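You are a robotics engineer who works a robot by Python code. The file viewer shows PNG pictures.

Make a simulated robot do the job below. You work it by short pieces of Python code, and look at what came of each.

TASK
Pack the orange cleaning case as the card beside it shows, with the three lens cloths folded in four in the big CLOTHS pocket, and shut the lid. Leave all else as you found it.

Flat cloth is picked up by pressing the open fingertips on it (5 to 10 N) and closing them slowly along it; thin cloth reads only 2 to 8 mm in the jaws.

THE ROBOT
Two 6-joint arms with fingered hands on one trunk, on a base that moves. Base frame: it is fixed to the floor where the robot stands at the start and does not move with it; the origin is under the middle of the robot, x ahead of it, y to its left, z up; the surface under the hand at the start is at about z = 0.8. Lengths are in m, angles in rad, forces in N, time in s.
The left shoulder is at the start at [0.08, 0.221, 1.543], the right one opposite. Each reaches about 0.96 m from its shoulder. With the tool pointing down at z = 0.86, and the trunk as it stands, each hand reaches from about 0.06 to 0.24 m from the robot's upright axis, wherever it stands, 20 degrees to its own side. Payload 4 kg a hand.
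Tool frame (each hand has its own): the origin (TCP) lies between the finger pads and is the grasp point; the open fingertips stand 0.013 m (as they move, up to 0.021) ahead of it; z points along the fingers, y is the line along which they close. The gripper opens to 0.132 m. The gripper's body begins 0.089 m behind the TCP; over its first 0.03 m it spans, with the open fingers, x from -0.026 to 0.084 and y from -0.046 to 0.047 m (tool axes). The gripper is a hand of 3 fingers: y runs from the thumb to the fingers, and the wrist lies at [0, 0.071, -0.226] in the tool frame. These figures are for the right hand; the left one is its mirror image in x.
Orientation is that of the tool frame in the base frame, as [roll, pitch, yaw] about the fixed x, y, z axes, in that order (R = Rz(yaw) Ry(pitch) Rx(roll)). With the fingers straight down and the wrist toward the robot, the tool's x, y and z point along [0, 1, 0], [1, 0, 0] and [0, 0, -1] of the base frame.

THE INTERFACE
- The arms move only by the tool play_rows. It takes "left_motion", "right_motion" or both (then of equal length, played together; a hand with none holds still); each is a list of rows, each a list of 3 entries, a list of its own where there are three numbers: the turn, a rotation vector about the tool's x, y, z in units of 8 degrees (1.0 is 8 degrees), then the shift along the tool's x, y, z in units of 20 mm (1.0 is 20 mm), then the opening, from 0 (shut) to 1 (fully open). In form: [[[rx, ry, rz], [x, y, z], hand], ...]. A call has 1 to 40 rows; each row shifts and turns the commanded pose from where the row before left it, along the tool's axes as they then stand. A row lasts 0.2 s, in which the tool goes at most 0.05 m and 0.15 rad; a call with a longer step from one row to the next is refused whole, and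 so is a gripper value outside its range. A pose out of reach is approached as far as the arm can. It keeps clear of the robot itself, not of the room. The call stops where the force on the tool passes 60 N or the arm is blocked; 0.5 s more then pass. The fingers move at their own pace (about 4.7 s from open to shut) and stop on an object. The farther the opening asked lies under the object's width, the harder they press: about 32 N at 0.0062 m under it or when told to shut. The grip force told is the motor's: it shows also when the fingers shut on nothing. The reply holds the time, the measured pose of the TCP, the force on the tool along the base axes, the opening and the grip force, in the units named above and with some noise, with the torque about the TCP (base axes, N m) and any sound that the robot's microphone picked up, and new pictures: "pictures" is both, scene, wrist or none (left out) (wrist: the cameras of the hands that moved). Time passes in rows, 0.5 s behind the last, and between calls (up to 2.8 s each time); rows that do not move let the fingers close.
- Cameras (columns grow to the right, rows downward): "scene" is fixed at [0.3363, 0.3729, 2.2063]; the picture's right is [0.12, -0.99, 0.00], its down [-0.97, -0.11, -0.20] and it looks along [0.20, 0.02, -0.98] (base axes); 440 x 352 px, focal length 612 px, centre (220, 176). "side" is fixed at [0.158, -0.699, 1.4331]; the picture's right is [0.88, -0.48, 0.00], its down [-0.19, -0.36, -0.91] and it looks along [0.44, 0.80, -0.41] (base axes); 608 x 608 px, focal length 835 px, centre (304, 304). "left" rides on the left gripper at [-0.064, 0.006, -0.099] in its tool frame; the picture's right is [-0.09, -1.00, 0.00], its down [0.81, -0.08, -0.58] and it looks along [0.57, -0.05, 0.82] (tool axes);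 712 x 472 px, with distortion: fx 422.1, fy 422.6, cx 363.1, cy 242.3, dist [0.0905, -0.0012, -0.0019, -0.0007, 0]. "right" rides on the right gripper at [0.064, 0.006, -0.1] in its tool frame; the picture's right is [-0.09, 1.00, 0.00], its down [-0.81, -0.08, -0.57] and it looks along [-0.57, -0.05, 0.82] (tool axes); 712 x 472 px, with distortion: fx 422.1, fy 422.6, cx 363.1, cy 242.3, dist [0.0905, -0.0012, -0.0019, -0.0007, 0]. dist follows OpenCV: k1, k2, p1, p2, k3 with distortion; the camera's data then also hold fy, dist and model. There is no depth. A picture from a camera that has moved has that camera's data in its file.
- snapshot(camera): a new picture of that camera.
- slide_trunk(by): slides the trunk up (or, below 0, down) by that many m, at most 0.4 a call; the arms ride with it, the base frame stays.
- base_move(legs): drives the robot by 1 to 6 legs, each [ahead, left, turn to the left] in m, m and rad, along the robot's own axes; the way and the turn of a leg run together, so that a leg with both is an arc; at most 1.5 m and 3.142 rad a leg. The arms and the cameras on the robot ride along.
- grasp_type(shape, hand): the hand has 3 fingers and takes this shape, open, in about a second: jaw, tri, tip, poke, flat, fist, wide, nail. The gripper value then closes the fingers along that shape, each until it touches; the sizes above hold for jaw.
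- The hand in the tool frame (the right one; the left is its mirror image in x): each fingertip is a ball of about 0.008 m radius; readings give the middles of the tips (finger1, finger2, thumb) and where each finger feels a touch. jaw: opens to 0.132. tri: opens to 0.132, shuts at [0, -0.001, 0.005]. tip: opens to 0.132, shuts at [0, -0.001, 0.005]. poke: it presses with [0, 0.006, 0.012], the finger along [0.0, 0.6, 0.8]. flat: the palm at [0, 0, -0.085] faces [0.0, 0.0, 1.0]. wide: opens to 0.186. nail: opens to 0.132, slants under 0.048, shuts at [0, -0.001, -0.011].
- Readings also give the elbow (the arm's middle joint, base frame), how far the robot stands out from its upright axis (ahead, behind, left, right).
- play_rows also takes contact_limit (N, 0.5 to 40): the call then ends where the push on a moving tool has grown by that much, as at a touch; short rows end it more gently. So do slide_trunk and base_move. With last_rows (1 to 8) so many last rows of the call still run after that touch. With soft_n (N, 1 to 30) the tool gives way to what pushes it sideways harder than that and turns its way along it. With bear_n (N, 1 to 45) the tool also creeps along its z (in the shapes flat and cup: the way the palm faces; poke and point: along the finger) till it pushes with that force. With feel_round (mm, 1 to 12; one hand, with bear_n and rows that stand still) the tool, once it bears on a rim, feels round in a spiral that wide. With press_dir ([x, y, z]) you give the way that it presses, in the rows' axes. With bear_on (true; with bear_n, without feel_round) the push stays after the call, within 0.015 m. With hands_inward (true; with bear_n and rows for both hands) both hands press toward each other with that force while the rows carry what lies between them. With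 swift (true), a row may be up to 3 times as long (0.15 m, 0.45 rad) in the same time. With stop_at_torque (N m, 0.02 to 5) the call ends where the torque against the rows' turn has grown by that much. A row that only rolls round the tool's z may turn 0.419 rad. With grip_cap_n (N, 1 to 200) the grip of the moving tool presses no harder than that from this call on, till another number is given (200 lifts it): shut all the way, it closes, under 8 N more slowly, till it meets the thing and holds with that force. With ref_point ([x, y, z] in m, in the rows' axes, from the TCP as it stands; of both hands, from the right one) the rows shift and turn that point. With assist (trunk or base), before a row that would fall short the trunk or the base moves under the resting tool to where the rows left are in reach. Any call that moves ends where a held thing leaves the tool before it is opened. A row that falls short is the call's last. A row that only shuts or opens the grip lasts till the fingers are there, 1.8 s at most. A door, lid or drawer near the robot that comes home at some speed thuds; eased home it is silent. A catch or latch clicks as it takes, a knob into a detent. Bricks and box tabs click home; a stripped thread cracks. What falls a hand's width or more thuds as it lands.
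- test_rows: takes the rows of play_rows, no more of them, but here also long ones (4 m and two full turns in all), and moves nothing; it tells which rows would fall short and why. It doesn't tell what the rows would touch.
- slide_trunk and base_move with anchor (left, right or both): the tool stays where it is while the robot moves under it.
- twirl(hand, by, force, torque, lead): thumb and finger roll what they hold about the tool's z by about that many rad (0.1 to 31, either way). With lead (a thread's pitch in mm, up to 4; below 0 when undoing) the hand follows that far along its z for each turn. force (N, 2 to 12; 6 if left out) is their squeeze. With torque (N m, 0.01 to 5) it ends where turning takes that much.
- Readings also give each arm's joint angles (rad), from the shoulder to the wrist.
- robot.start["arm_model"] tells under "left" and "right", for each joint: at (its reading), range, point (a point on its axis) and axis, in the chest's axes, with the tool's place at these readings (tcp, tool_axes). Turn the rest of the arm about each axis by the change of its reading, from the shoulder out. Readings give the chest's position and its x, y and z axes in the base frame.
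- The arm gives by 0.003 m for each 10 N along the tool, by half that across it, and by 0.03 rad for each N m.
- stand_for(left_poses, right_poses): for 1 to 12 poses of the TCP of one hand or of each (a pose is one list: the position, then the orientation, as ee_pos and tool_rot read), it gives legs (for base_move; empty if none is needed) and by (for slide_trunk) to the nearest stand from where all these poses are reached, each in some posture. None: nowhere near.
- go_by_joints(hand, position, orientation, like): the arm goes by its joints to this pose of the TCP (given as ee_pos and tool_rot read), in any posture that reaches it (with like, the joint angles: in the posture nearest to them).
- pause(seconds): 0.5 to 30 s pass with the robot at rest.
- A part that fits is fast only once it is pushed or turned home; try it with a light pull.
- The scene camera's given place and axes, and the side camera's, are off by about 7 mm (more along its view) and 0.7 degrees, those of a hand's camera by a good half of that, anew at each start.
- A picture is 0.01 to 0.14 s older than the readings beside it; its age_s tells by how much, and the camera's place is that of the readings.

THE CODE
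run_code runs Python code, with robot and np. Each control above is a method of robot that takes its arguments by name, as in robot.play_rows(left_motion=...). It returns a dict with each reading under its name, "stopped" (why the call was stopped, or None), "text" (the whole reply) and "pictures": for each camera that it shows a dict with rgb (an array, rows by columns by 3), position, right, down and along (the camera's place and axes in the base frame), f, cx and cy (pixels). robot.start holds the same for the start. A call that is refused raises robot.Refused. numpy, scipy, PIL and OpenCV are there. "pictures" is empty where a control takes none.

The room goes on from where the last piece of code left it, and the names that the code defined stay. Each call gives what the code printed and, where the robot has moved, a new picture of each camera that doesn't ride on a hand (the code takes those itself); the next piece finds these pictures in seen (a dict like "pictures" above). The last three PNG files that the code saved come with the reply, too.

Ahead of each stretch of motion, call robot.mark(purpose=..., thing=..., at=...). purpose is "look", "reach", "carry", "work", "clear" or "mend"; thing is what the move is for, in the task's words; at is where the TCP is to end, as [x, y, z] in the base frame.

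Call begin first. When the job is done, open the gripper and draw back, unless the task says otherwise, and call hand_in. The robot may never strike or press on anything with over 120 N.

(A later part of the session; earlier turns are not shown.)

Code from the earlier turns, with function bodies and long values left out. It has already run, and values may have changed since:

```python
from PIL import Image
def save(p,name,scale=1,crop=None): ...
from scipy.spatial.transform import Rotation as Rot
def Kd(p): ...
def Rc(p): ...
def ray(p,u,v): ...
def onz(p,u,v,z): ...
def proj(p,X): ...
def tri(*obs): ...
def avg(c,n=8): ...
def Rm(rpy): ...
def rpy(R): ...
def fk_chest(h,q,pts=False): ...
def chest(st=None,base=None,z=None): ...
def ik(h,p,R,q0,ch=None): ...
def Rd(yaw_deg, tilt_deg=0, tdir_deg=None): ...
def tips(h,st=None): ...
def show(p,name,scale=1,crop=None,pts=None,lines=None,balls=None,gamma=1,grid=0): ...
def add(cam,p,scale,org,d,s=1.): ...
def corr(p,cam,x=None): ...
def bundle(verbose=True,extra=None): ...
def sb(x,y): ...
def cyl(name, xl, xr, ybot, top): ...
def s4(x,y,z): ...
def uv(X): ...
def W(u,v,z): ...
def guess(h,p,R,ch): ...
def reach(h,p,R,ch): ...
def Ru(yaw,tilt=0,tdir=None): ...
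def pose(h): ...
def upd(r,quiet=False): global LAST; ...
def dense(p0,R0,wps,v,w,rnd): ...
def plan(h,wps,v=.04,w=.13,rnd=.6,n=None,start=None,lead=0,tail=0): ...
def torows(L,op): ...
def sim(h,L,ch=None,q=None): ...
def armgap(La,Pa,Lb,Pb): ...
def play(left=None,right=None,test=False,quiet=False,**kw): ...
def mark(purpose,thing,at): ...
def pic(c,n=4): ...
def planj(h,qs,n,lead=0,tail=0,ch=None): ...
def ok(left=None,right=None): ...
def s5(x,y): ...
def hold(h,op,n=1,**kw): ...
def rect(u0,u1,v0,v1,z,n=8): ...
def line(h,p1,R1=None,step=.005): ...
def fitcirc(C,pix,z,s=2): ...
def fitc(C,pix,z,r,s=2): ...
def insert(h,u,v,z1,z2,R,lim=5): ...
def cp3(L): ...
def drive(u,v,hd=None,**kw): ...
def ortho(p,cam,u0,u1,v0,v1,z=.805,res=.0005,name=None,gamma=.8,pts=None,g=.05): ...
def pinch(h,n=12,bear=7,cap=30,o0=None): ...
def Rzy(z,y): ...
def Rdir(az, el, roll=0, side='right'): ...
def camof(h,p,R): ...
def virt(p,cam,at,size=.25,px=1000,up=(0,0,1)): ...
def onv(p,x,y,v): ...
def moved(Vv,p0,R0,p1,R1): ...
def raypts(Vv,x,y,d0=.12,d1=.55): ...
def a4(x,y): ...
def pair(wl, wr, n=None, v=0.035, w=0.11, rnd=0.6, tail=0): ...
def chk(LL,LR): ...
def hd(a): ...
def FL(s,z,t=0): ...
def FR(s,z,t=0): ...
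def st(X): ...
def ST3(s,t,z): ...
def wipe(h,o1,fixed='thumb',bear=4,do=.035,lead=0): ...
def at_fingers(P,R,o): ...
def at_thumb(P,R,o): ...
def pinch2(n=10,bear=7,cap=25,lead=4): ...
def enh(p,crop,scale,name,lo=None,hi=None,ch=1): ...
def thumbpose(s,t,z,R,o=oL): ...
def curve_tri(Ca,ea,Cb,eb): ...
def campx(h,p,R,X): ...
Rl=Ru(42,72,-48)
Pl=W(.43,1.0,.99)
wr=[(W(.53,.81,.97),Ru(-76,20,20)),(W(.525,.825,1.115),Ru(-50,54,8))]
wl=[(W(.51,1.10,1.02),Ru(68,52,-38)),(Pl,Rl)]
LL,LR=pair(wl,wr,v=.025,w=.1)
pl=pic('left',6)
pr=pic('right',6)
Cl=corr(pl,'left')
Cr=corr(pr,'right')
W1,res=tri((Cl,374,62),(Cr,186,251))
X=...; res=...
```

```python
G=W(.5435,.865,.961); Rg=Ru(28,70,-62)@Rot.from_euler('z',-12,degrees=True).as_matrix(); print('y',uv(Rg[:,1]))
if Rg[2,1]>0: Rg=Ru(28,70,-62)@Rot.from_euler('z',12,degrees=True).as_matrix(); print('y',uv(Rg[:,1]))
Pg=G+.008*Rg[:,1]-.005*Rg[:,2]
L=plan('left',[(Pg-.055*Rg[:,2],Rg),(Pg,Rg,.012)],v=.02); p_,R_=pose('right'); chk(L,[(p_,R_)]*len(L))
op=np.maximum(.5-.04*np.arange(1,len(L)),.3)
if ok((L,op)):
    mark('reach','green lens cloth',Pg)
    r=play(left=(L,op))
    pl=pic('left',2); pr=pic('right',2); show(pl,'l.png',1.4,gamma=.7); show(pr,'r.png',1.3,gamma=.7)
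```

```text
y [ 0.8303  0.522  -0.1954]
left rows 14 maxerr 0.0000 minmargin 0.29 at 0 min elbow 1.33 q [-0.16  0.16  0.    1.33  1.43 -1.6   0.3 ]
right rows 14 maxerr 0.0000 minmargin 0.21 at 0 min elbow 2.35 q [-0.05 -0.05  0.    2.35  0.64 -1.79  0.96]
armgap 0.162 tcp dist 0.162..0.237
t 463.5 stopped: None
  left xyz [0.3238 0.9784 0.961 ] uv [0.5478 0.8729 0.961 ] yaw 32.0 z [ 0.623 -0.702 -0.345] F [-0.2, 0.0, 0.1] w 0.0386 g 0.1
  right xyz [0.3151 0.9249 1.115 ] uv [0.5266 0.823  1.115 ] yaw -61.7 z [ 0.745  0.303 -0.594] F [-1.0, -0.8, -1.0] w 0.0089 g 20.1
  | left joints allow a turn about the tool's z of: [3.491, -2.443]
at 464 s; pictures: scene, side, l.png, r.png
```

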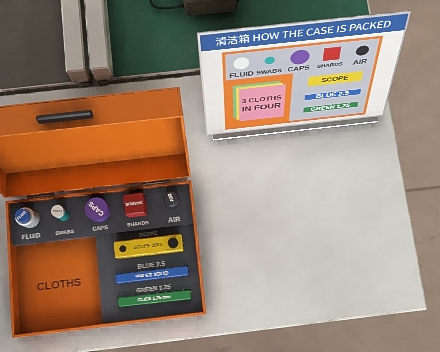

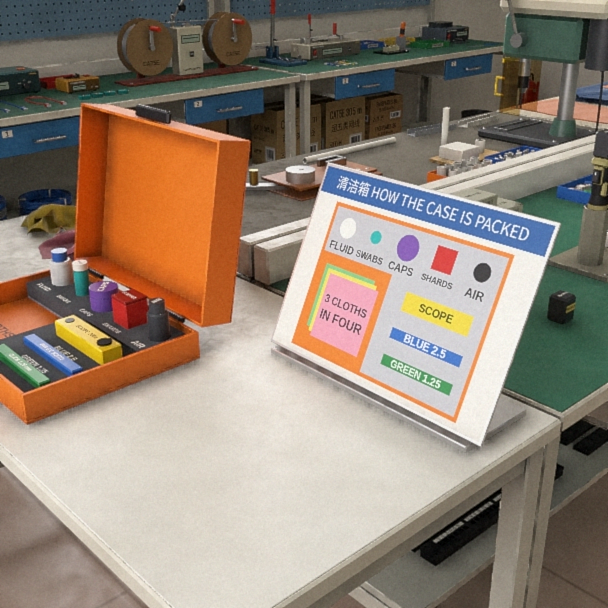

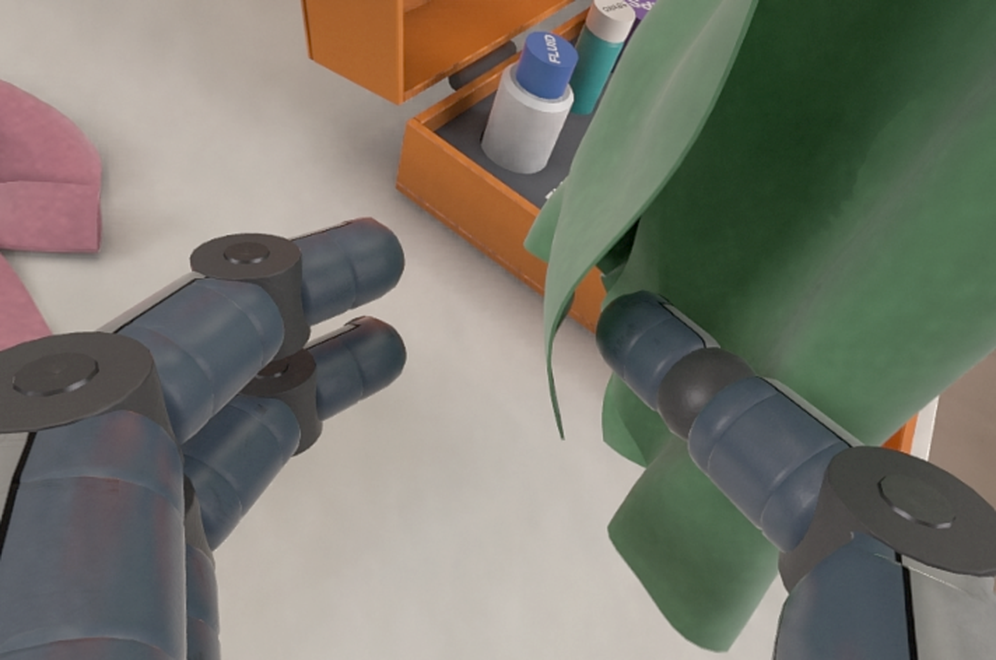

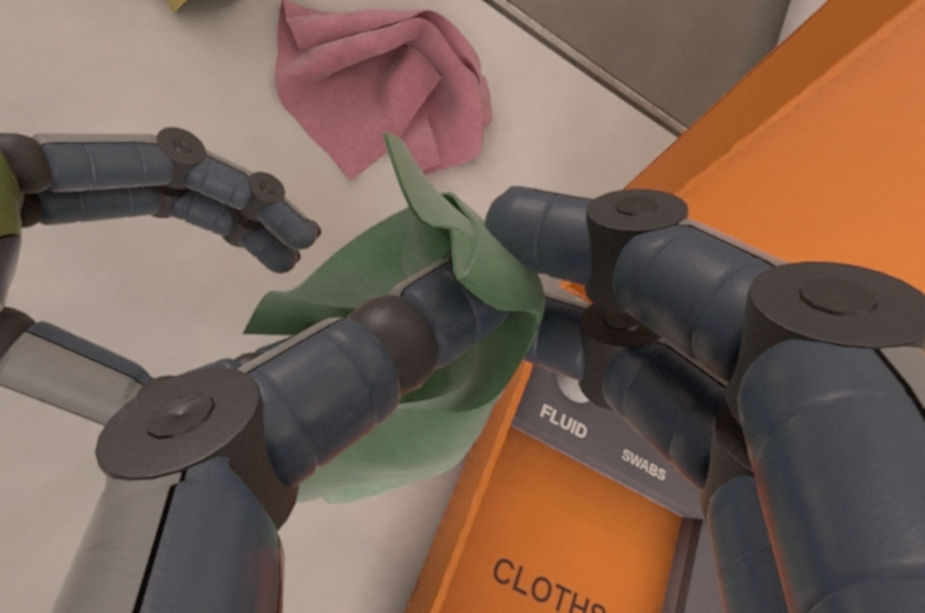

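```python
Cl=corr(pl,'left'); Cr=corr(pr,'right'); p,R=pose('left')
W1,res=tri((Cl,563/1.4,438/1.4),(Cr,245/1.3,332/1.3)); print('W1 tool',((W1-p)@R).round(4),res)
print([(((X-p)@R).round(3),r_) for X,r_ in curve_tri(Cr,np.array([(263,297),(292,287),(330,255)])/1.3,Cl,np.array([(563,438),(548,360),(560,300),(620,230),(690,130),(750,10)])/1.4)])
print(((W(.537,.860,.945)-p)@R).round(3))
```

```text
W1 tool [ 0.0171 -0.0148 -0.0122] [0.0, 0.0]
[(array([-0.007, -0.009, -0.013]), [0.0001, 0.0001]), (array([-0.036, -0.019, -0.014]), [0.0, 0.0]), (array([-0.063, -0.023, -0.013]), [0.0036, 0.0036])]
[ 0.016 -0.013  0.012]
at 464 s; pictures: none, as the robot has not moved
```

```python
p,R=pose('left'); op=np.r_[np.linspace(.3,0,8)[1:],0,0]
L=[(p,R)]+[(p-R[:,1]*.011*(1-o/.3),R) for o in op]
r=play(left=(L,op),grip_cap_n=22)
pl=pic('left',2); show(pl,'l.png',1.2,gamma=.7)
for Rl in (Ru(70,30,-10),Ru(75,38,-10),Ru(80,30,0),Ru(90,25,0)):
    wl=[(W(.47,.98,1.06),Ru(55,45,-35)),(W(.50,1.04,1.14),Rl)]
    wr=[(W(.555,.86,1.085),Ru(-50,56,20)),(W(.525,.97,1.01),Ru(-38,70,50))]
    LL,LR=pair(wl,wr,v=.02,w=.09); chk(LL,LR); print(ok(LL,LR))
```

```text
t 469.1 stopped: None
  left xyz [0.3162 0.9715 0.963 ] uv [0.5388 0.868  0.963 ] yaw 32.0 z [ 0.622 -0.703 -0.345] F [0.0, 0.1, 0.1] w 0.0 g 22.2
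  right xyz [0.3152 0.9249 1.115 ] uv [0.5267 0.823  1.115 ] yaw -61.7 z [ 0.745  0.303 -0.594] F [-1.0, -0.7, -1.0] w 0.0088 g 20.0
  | left_mean force: [-0.12, 0.09, 0.03]
  | right_mean force: [-1.02, -0.66, -0.98]
  | left joints allow a turn about the tool's z of: [6.283, -3.142]
left rows 18 maxerr 0.0000 minmargin -0.00 at 18 min elbow 1.36 q [-0.12  0.17  0.    2.33  0.8  -2.01  1.69]
right rows 18 maxerr 0.0000 minmargin 0.21 at 0 min elbow 1.76 q [-0.1  -0.04  0.    1.76  1.28 -1.54  0.36]
armgap 0.121 tcp dist 0.122..0.159
True
left rows 18 maxerr 0.0000 minmargin 0.17 at 18 min elbow 1.36 q [-0.11  0.05  0.    2.4   0.76 -1.82  1.62]
right rows 18 maxerr 0.0000 minmargin 0.21 at 0 min elbow 1.76 q [-0.1  -0.04  0.    1.76  1.28 -1.54  0.36]
armgap 0.121 tcp dist 0.122..0.159
True
left rows 18 maxerr 0.0000 minmargin 0.08 at 18 min elbow 1.36 q [-0.18  0.14  0.    2.36  0.66 -1.93  1.8 ]
right rows 18 maxerr 0.0000 minmargin 0.21 at 0 min elbow 1.76 q [-0.1  -0.04  0.    1.76  1.28 -1.54  0.36]
armgap 0.121 tcp dist 0.122..0.159
True
left rows 19 maxerr 0.0000 minmargin 0.12 at 19 min elbow 1.36 q [-0.17  0.17  0.    2.34  0.66 -1.89  1.99]
right rows 19 maxerr 0.0000 minmargin 0.21 at 0 min elbow 1.76 q [-0.1  -0.04  0.    1.76  1.28 -1.54  0.36]
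armgap 0.121 tcp dist 0.122..0.159
True
at 471 s; pictures: scene, side, l.png
```

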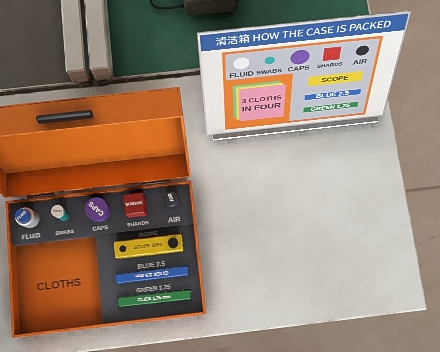

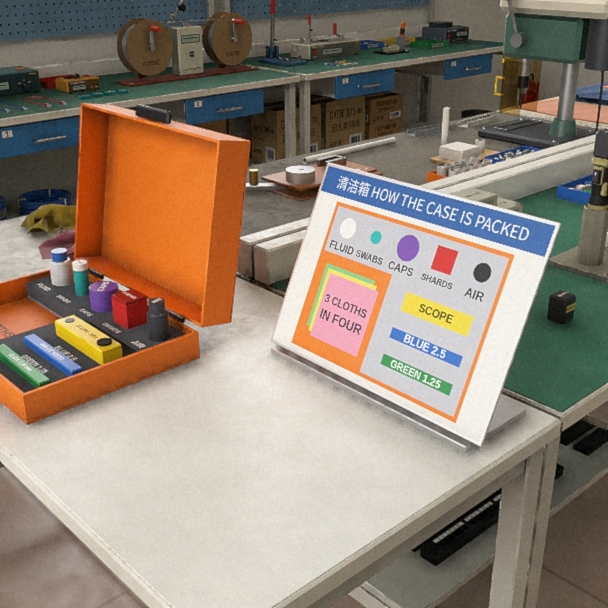

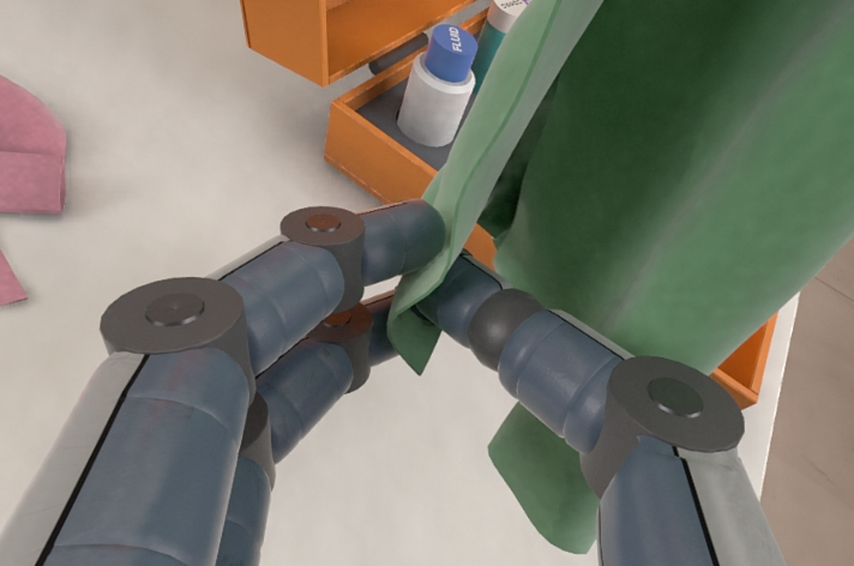

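```python
import inspect
print(uv(pose('left')[0]), uv(pose('right')[0]))
```

```text
[0.5388 0.868  0.963 ] [0.5267 0.823  1.115 ]
at 471 s; pictures: none, as the robot has not moved
```

```python
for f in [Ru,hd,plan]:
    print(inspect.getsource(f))
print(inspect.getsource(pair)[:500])
pl=pic('left'); pr=pic('right'); ps=pic('side'); pc=pic('scene')
show(pl,'l.png',1.5,gamma=.8); show(pr,'r.png',1.5,gamma=.8)
im=Image.new('RGB',(608+760,608)); im.paste(show(ps,None),(0,0)); im.paste(show(pc,None,760/440),(608,0)); im.save('s.png')
```

```text
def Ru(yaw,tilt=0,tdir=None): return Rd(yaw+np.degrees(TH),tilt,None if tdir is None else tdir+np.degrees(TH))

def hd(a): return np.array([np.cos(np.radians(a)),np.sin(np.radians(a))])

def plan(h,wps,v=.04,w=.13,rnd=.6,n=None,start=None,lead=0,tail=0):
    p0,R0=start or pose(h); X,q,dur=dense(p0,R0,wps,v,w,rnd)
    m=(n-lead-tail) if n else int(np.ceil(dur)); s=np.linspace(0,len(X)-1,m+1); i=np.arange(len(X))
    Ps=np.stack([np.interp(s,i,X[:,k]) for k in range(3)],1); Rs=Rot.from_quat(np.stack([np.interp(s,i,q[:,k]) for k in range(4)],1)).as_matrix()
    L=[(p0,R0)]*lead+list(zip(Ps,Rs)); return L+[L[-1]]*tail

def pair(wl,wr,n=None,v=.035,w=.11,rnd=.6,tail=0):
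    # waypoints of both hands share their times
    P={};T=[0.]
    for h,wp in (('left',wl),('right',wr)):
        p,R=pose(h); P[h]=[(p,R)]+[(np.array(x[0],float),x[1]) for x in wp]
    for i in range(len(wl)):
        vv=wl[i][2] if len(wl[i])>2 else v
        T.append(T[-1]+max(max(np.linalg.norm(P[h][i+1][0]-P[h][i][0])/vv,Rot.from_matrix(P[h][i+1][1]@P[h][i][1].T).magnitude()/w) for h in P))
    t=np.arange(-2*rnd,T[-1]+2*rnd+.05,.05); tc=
at 475 s; pictures: l.png, r.png, s.png
```

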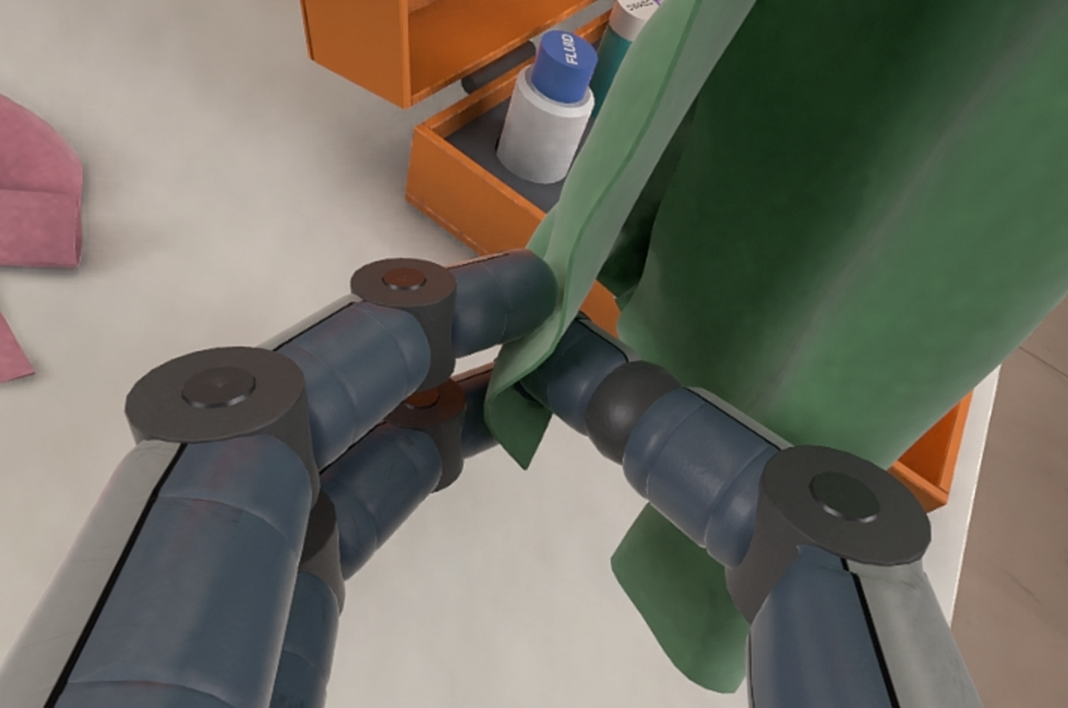

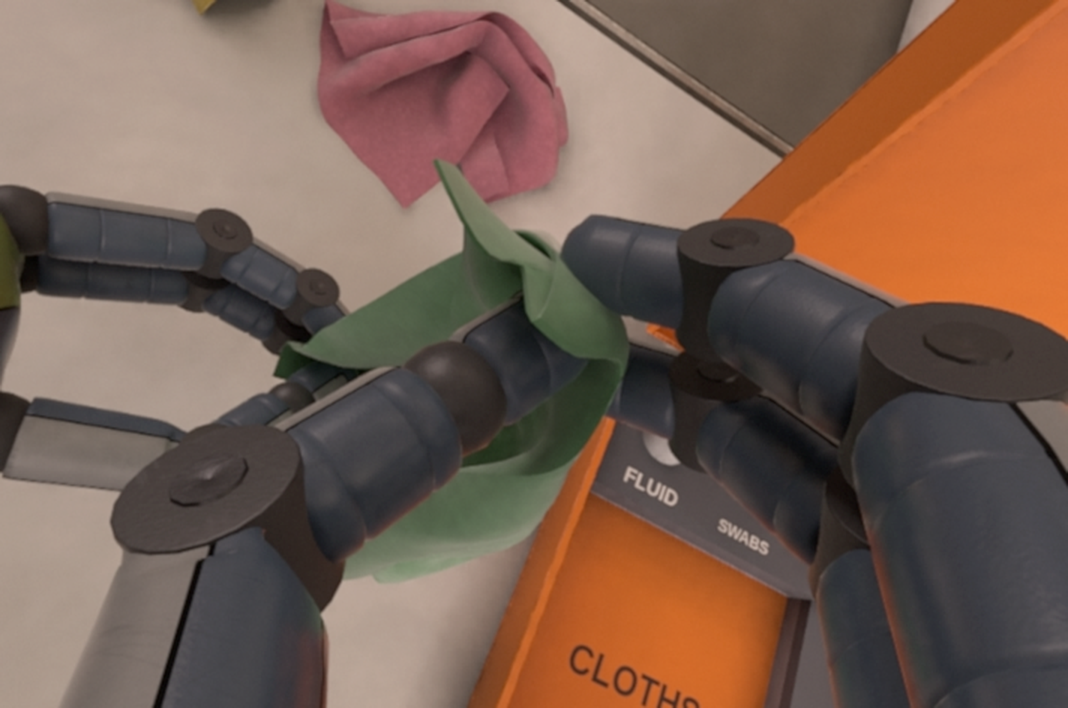

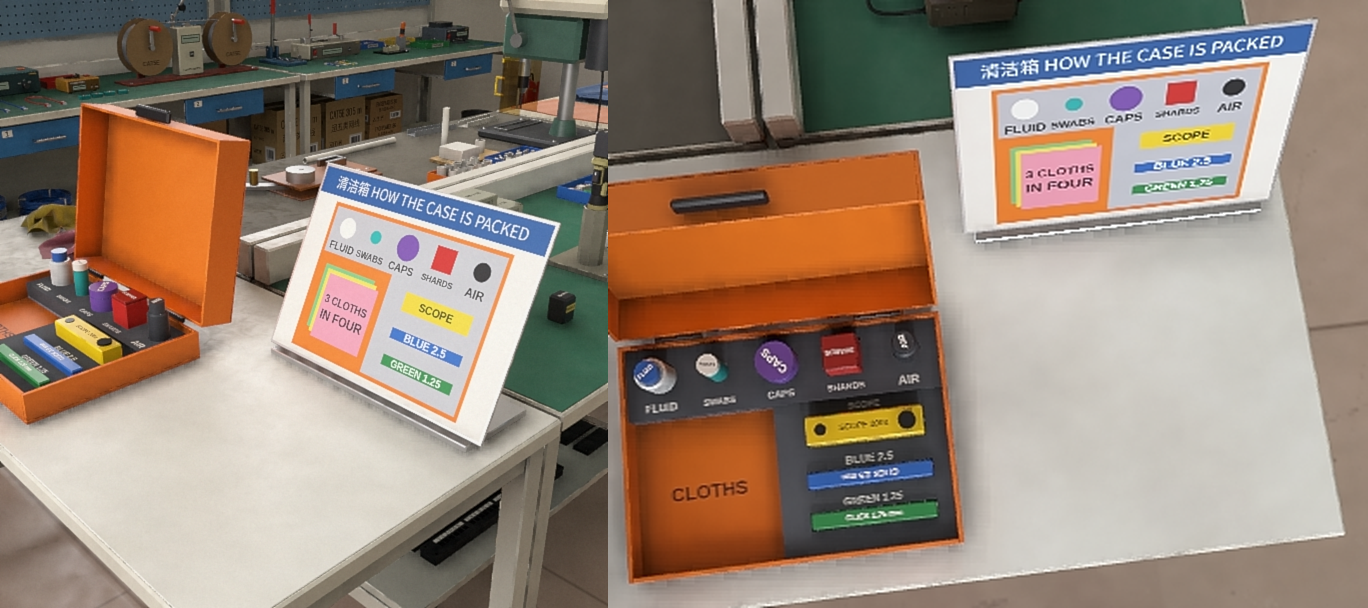

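```python
for R in (Ru(0),Ru(75,38,-10),Ru(-38,70,50)): print(np.array([uv(R[:,k]) for k in range(3)]).round(2))
wl=[(W(.47,.98,1.06),Ru(55,45,-35)),(W(.50,1.04,1.14),Ru(75,38,-10))]
wr=[(W(.555,.86,1.085),Ru(-50,56,20)),(W(.525,.97,1.01),Ru(-38,70,50))]
LL,LR=pair(wl,wr); chk(LL,LR); print(len(LL))
if ok(LL,LR):
    mark('work','green cloth',LL[-1][0]); play(LL,LR)
    pl=pic('left'); pr=pic('right'); show(pl,'l.png',1.5,gamma=.8); show(pr,'r.png',1.5,gamma=.8)
```

```text
[[ 0.  1.  0.]
 [ 1.  0.  0.]
 [ 0.  0. -1.]]
[[-0.76  0.22 -0.61]
 [ 0.24  0.97  0.05]
 [ 0.61 -0.11 -0.79]]
[[ 0.19  0.28  0.94]
 [ 0.77 -0.63  0.03]
 [ 0.6   0.72 -0.34]]
left rows 13 maxerr 0.0000 minmargin 0.17 at 13 min elbow 1.36 q [-0.11  0.05  0.    2.4   0.76 -1.82  1.62]
right rows 13 maxerr 0.0000 minmargin 0.21 at 0 min elbow 1.76 q [-0.1  -0.04  0.    1.76  1.28 -1.54  0.36]
armgap 0.121 tcp dist 0.122..0.159
14
t 481.4 stopped: None
  left xyz [0.2363 1.1284 1.1381] uv [0.4986 1.0395 1.1381] yaw 76.3 z [ 0.612  0.048 -0.79 ] F [1.1, -2.2, -7.5] w 0.0 g 21.6
  right xyz [0.2783 1.0688 1.0131] uv [0.5252 0.9716 1.0131] yaw -39.0 z [ 0.411  0.848 -0.334] F [-2.6, -0.3, 6.7] w 0.0086 g 20.0
  | left joints allow a turn about the tool's z of: [0.175, -1.396]
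  | right joints allow a turn about the tool's z of: [2.269, -3.491]
at 482 s; pictures: scene, side, l.png, r.png
```

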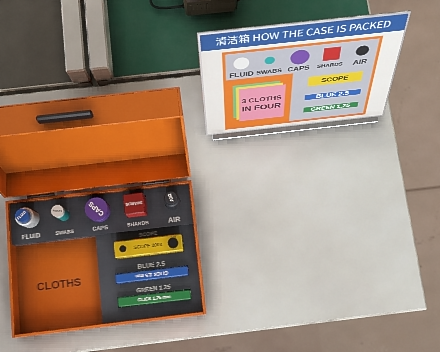

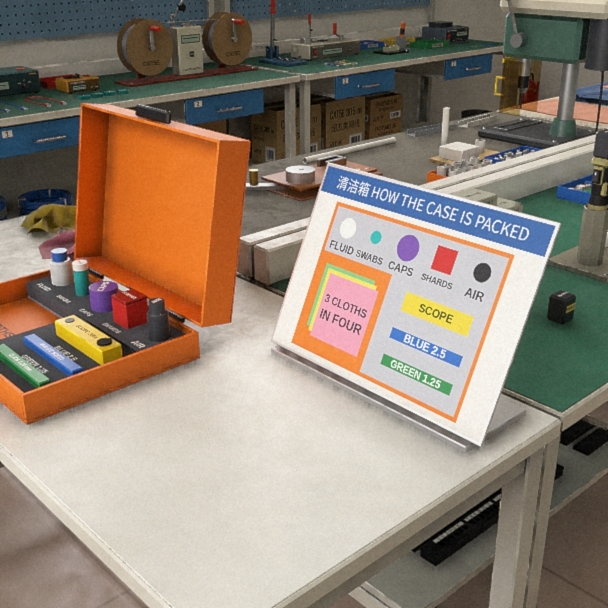

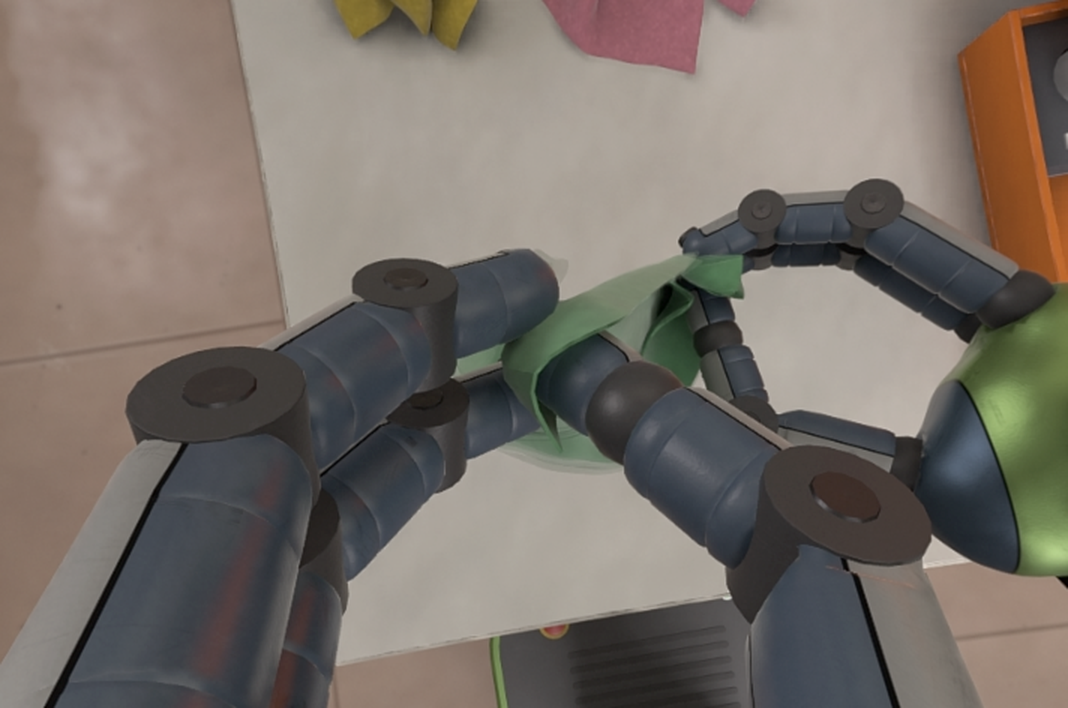

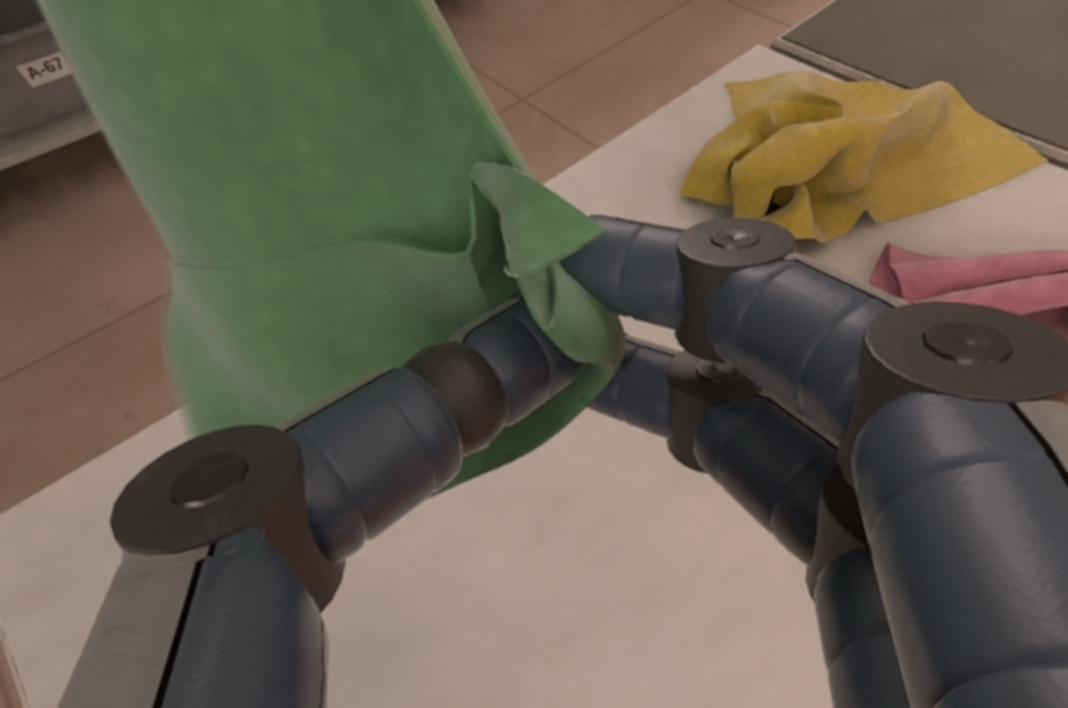

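```python
p,R=pose('right')
L=plan('right',[(p+R@[0,0,-.004]+[0,0,.002],R,.003),(W(.47,.90,.985),Ru(-38,70,50)),(W(.455,.885,.96),Ru(-32,72,56))],v=.03,rnd=.5)
op=np.minimum(.33,np.arange(1,len(L))*.07); print(len(L))
sim('right',L)
if ok(right=(L,op)):
    mark('clear','green cloth',L[-1][0]); play(right=(L,op))
    pl=pic('left'); pr=pic('right'); show(pl,'l.png',1.5,gamma=.8); show(pr,'r.png',1.5,gamma=.8,grid=50)
```

```text
9
right rows 8 maxerr 0.0000 minmargin 0.14 at 8 min elbow 1.71 q [ 0.18 -0.16  0.    1.71  1.29 -1.86  0.08]
t 486.6 stopped: None
  left xyz [0.2363 1.1285 1.14  ] uv [0.4987 1.0396 1.14  ] yaw 76.2 z [ 0.617  0.046 -0.785] F [-0.5, -0.1, -0.2] w 0.0 g 22.5
  right xyz [0.2301 0.9665 0.9582] uv [0.454  0.8837 0.9582] yaw -33.8 z [ 0.335  0.889 -0.312] F [0.1, -1.1, -0.7] w 0.0413 g 0.1
  | right joints allow a turn about the tool's z of: [2.793, -2.967]
at 488 s; pictures: scene, side, l.png, r.png
```

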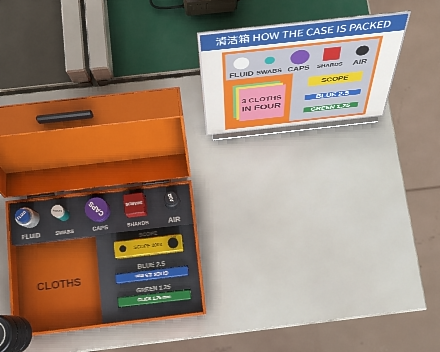

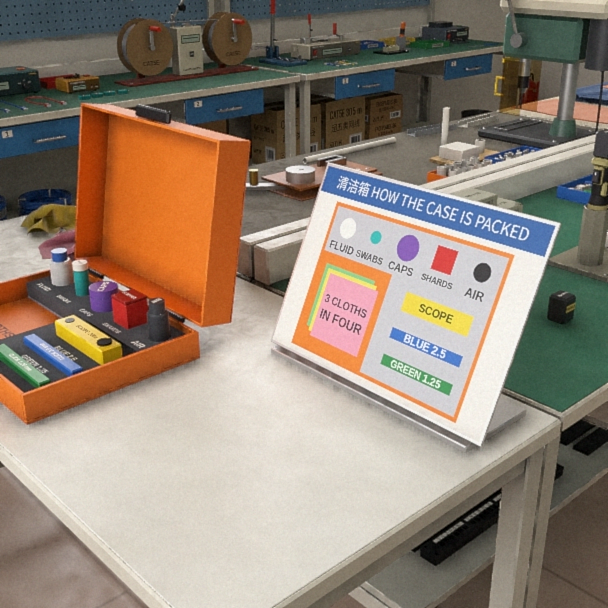

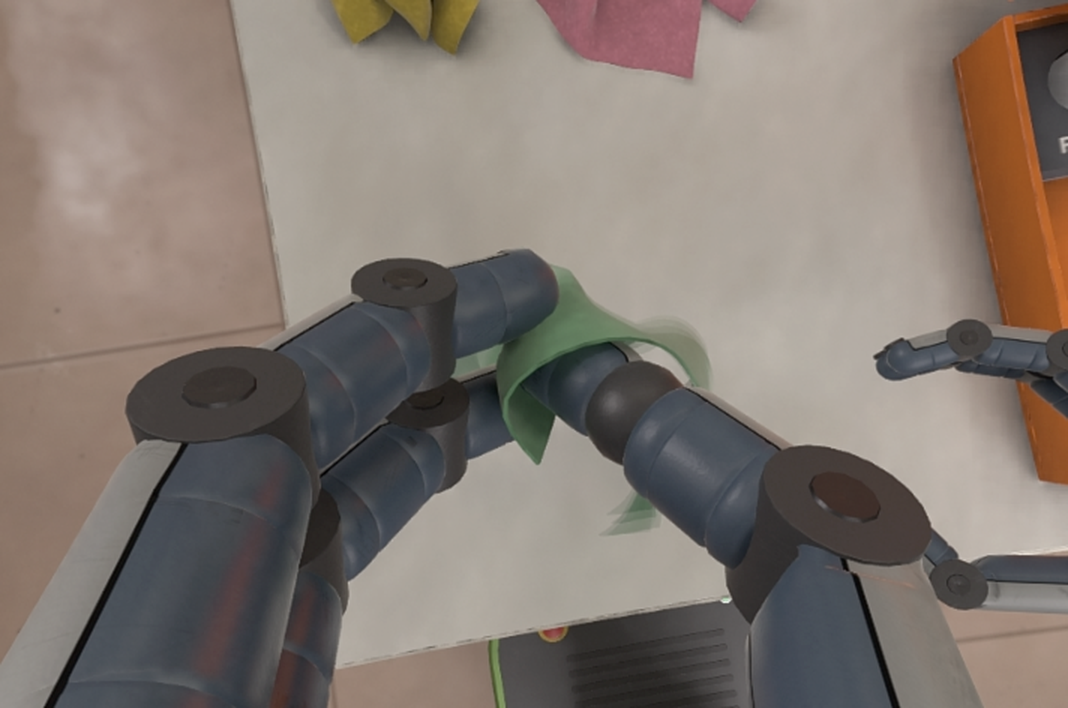

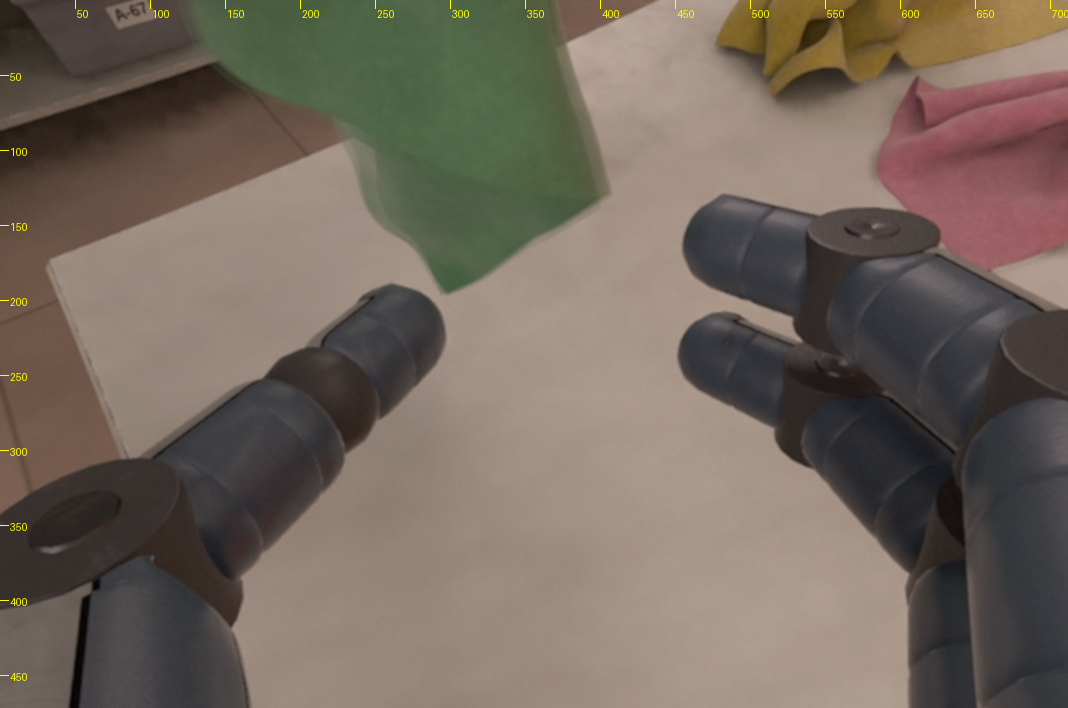

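```python
pl=pic('left'); pr=pic('right'); show(pl,'l.png',1.5,gamma=.8,grid=50); show(pr,'r.png',1.5,gamma=.7,grid=50)
```

```text
at 490 s; pictures: l.png, r.png
```

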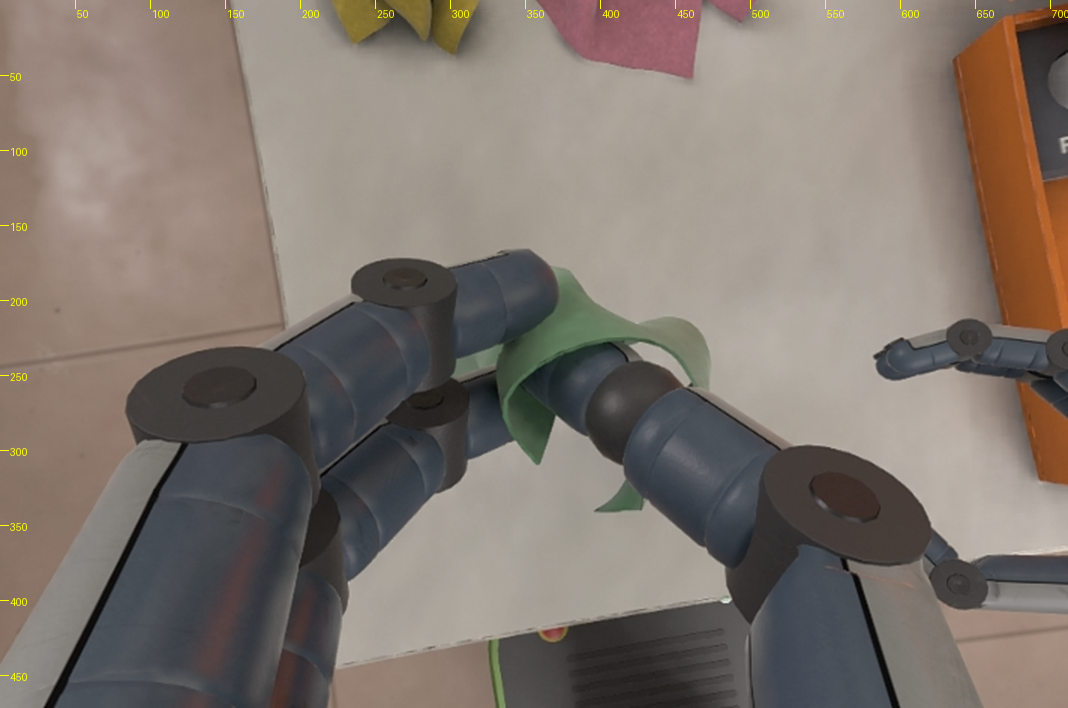

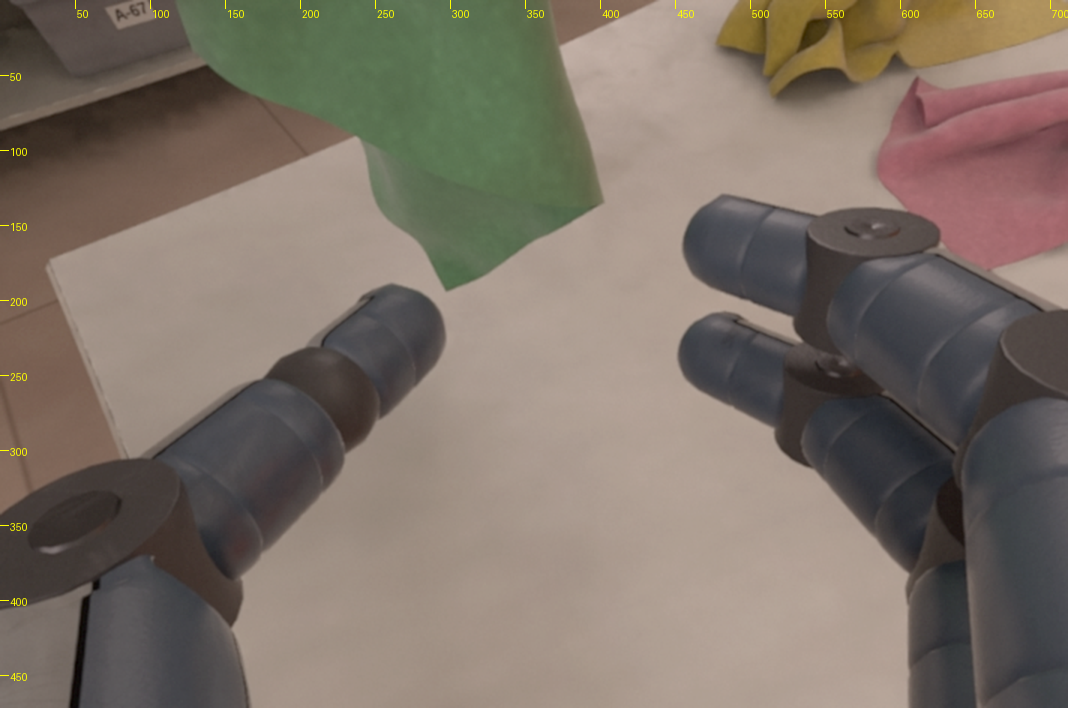

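```python
Cl=corr(pl,'left'); Cr=corr(pr,'right')
lines=[]
for px in [(396,340),(428,339),(473,250),(452,212),(312,237)]:
    zs=np.arange(.82,1.12,.02); X=[onz(Cl,*px,z) for z in zs]; lines.append(X)
    print(px,[(round(z,2),tuple(proj(Cr,x)[0].round())) for z,x in zip(zs,X)][::2], uv(X[5]))
pp=dict(Cr); pp['rgb']=enh(pr['rgb']) if False else pr['rgb']
show(pp,'r.png',2.5,crop=(60,0,480,230),lines=lines,gamma=.6,grid=20)
show(pl,'l.png',4,crop=(280,150,520,380),gamma=.8,grid=20)
```

```text
(396, 340) [(np.float64(0.82), (np.float64(204.0), np.float64(263.0))), (np.float64(0.86), (np.float64(189.0), np.float64(216.0))), (np.float64(0.9), (np.float64(170.0), np.float64(157.0))), (np.float64(0.94), (np.float64(144.0), np.float64(78.0))), (np.float64(0.98), (np.float64(105.0), np.float64(-35.0))), (np.float64(1.02), (np.float64(40.0), np.float64(-214.0))), (np.float64(1.06), (np.float64(-84.0), np.float64(-549.0))), (np.float64(1.1), (np.float64(-388.0), np.float64(-1374.0)))] [0.4257 1.0222 0.92  ]
(428, 339) [(np.float64(0.82), (np.float64(218.0), np.float64(301.0))), (np.float64(0.86), (np.float64(203.0), np.float64(252.0))), (np.float64(0.9), (np.float64(184.0), np.float64(190.0))), (np.float64(0.94), (np.float64(157.0), np.float64(108.0))), (np.float64(0.98), (np.float64(116.0), np.float64(-11.0))), (np.float64(1.02), (np.float64(49.0), np.float64(-199.0))), (np.float64(1.06), (np.float64(-84.0), np.float64(-560.0))), (np.float64(1.1), (np.float64(-424.0), np.float64(-1486.0)))] [0.4224 0.9969 0.92  ]
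(473, 250) [(np.float64(0.82), (np.float64(386.0), np.float64(299.0))), (np.float64(0.86), (np.float64(374.0), np.float64(250.0))), (np.float64(0.9), (np.float64(358.0), np.float64(187.0))), (np.float64(0.94), (np.float64(337.0), np.float64(104.0))), (np.float64(0.98), (np.float64(307.0), np.float64(-15.0))), (np.float64(1.02), (np.float64(260.0), np.float64(-204.0))), (np.float64(1.06), (np.float64(169.0), np.float64(-567.0))), (np.float64(1.1), (np.float64(-68.0), np.float64(-1518.0)))] [0.486 0.949 0.92 ]
(452, 212) [(np.float64(0.82), (np.float64(425.0), np.float64(248.0))), (np.float64(0.86), (np.float64(413.0), np.float64(202.0))), (np.float64(0.9), (np.float64(400.0), np.float64(142.0))), (np.float64(0.94), (np.float64(382.0), np.float64(63.0))), (np.float64(0.98), (np.float64(356.0), np.float64(-49.0))), (np.float64(1.02), (np.float64(317.0), np.float64(-226.0))), (np.float64(1.06), (np.float64(246.0), np.float64(-559.0))), (np.float64(1.1), (np.float64(68.0), np.float64(-1387.0)))] [0.519  0.9602 0.92  ]
(312, 237) [(np.float64(0.82), (np.float64(305.0), np.float64(133.0))), (np.float64(0.86), (np.float64(295.0), np.float64(94.0))), (np.float64(0.9), (np.float64(281.0), np.float64(44.0))), (np.float64(0.94), (np.float64(263.0), np.float64(-22.0))), (np.float64(0.98), (np.float64(238.0), np.float64(-116.0))), (np.float64(1.02), (np.float64(198.0), np.float64(-262.0))), (np.float64(1.06), (np.float64(127.0), np.float64(-518.0))), (np.float64(1.1), (np.float64(-28.0), np.float64(-1079.0)))] [0.5177 1.0751 0.92  ]
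at 490 s; pictures: r.png, l.png
```

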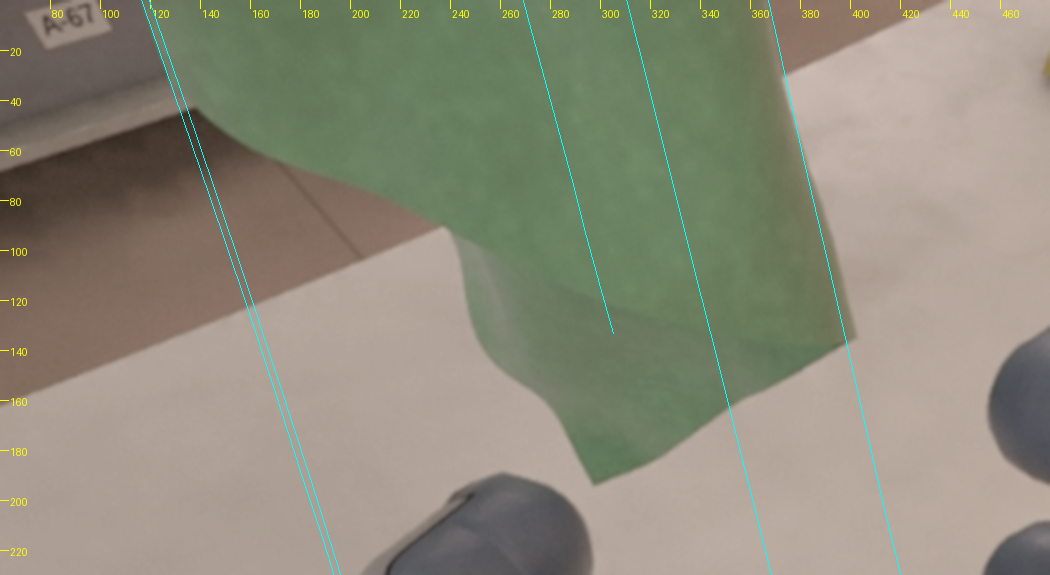

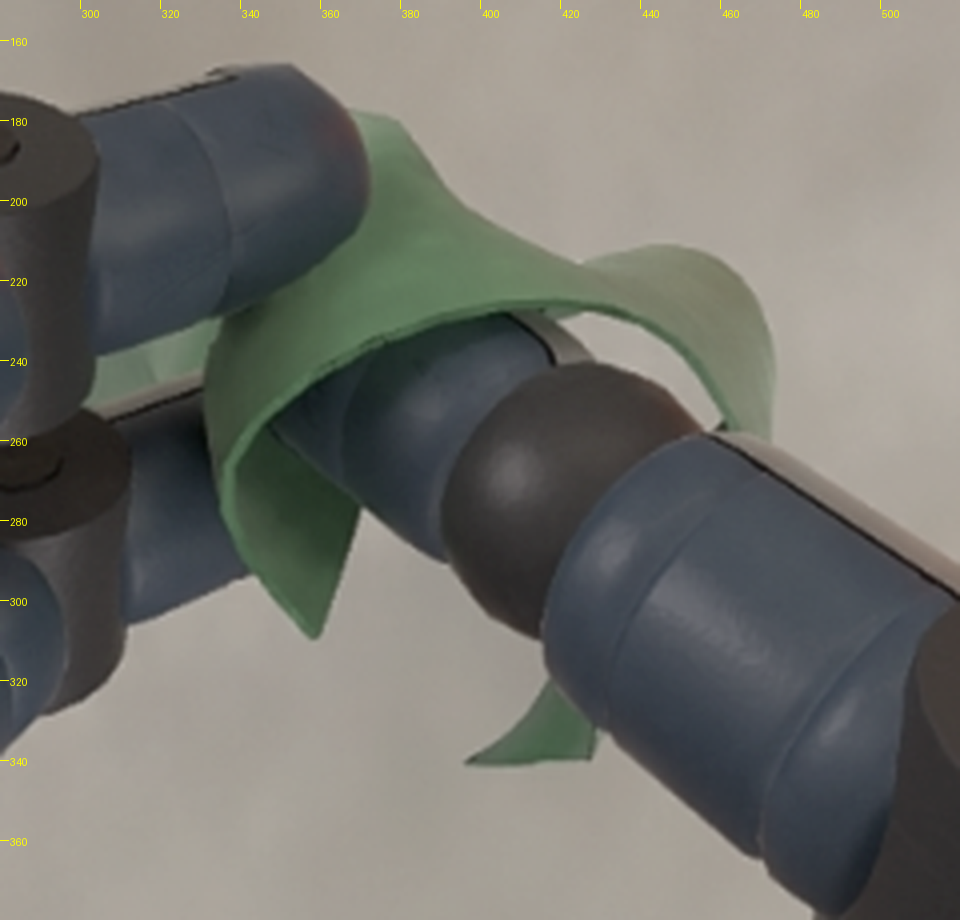

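```python
for wp in [(W(.53,1.04,1.125),Ru(125)),(W(.53,1.04,1.125),Ru(135)),(W(.53,1.04,1.125),Ru(130,15,-140)),(W(.53,1.04,1.125),Ru(120,15,-60)),(W(.53,1.04,1.125),Ru(140,10,30))]:
    L=plan('left',[wp]); sim('left',L)
```

```text
left rows 11 maxerr 0.0000 minmargin 0.14 at 11 min elbow 2.07 q [-0.17  0.35  0.    2.07  0.5  -1.86  2.63]
left rows 12 maxerr 0.0000 minmargin 0.16 at 0 min elbow 2.10 q [-0.19  0.34  0.    2.1   0.39 -1.82  2.76]
left rows 13 maxerr 0.0000 minmargin 0.12 at 10 min elbow 1.95 q [-0.08  0.41  0.    1.95  0.68 -1.89  2.82]
left rows 11 maxerr 0.0000 minmargin 0.16 at 0 min elbow 2.14 q [-0.05  0.25  0.    2.14  0.77 -1.69  2.52]
left rows 12 maxerr 0.0000 minmargin 0.16 at 0 min elbow 2.20 q [-0.27  0.26  0.    2.2   0.18 -1.7   2.74]
at 490 s; pictures: none, as the robot has not moved
```

```python
L=plan('left',[(W(.53,1.05,1.125),Ru(130))],w=.1); sim('left',L)
if ok(L):
    mark('work','green cloth',L[-1][0]); play(L)
```

```text
left rows 14 maxerr 0.0000 minmargin 0.16 at 14 min elbow 2.09 q [-0.15  0.34  0.    2.09  0.46 -1.85  2.68]
t 492.9 stopped: None
  left xyz [0.2641 1.1467 1.1251] uv [0.53   1.0506 1.1251] yaw 129.8 z [ 0.    -0.003 -1.   ] F [-0.5, 0.0, -0.3] w 0.0 g 21.9
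  right xyz [0.2303 0.9666 0.9581] uv [0.4542 0.8838 0.9581] yaw -33.8 z [ 0.336  0.888 -0.314] F [0.0, -1.5, -1.0] w 0.0413 g 0.3
  | left joints allow a turn about the tool's z of: [0.349, -0.349]
at 493 s; pictures: scene, side
```

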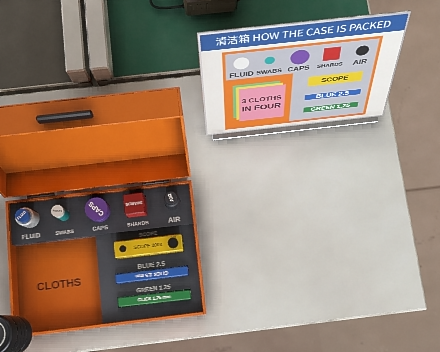

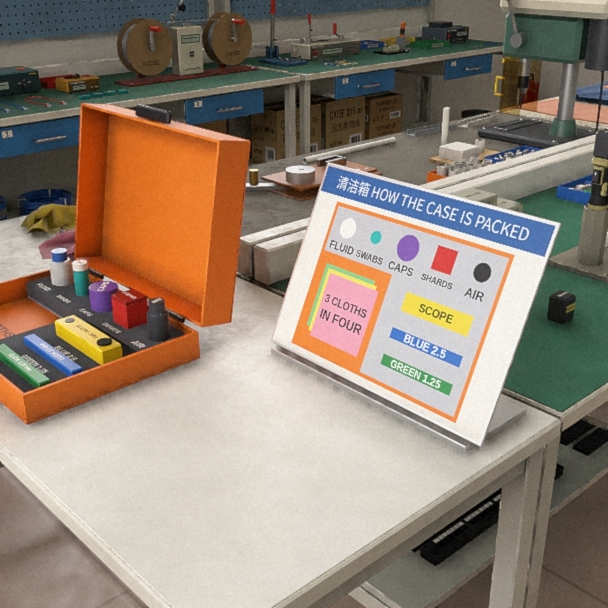

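```python
pl=pic('left'); pr=pic('right'); show(pl,'l.png',1.5,gamma=.8,grid=50); show(pr,'r.png',1.5,gamma=.7,grid=50)
```

```text
at 496 s; pictures: l.png, r.png
```

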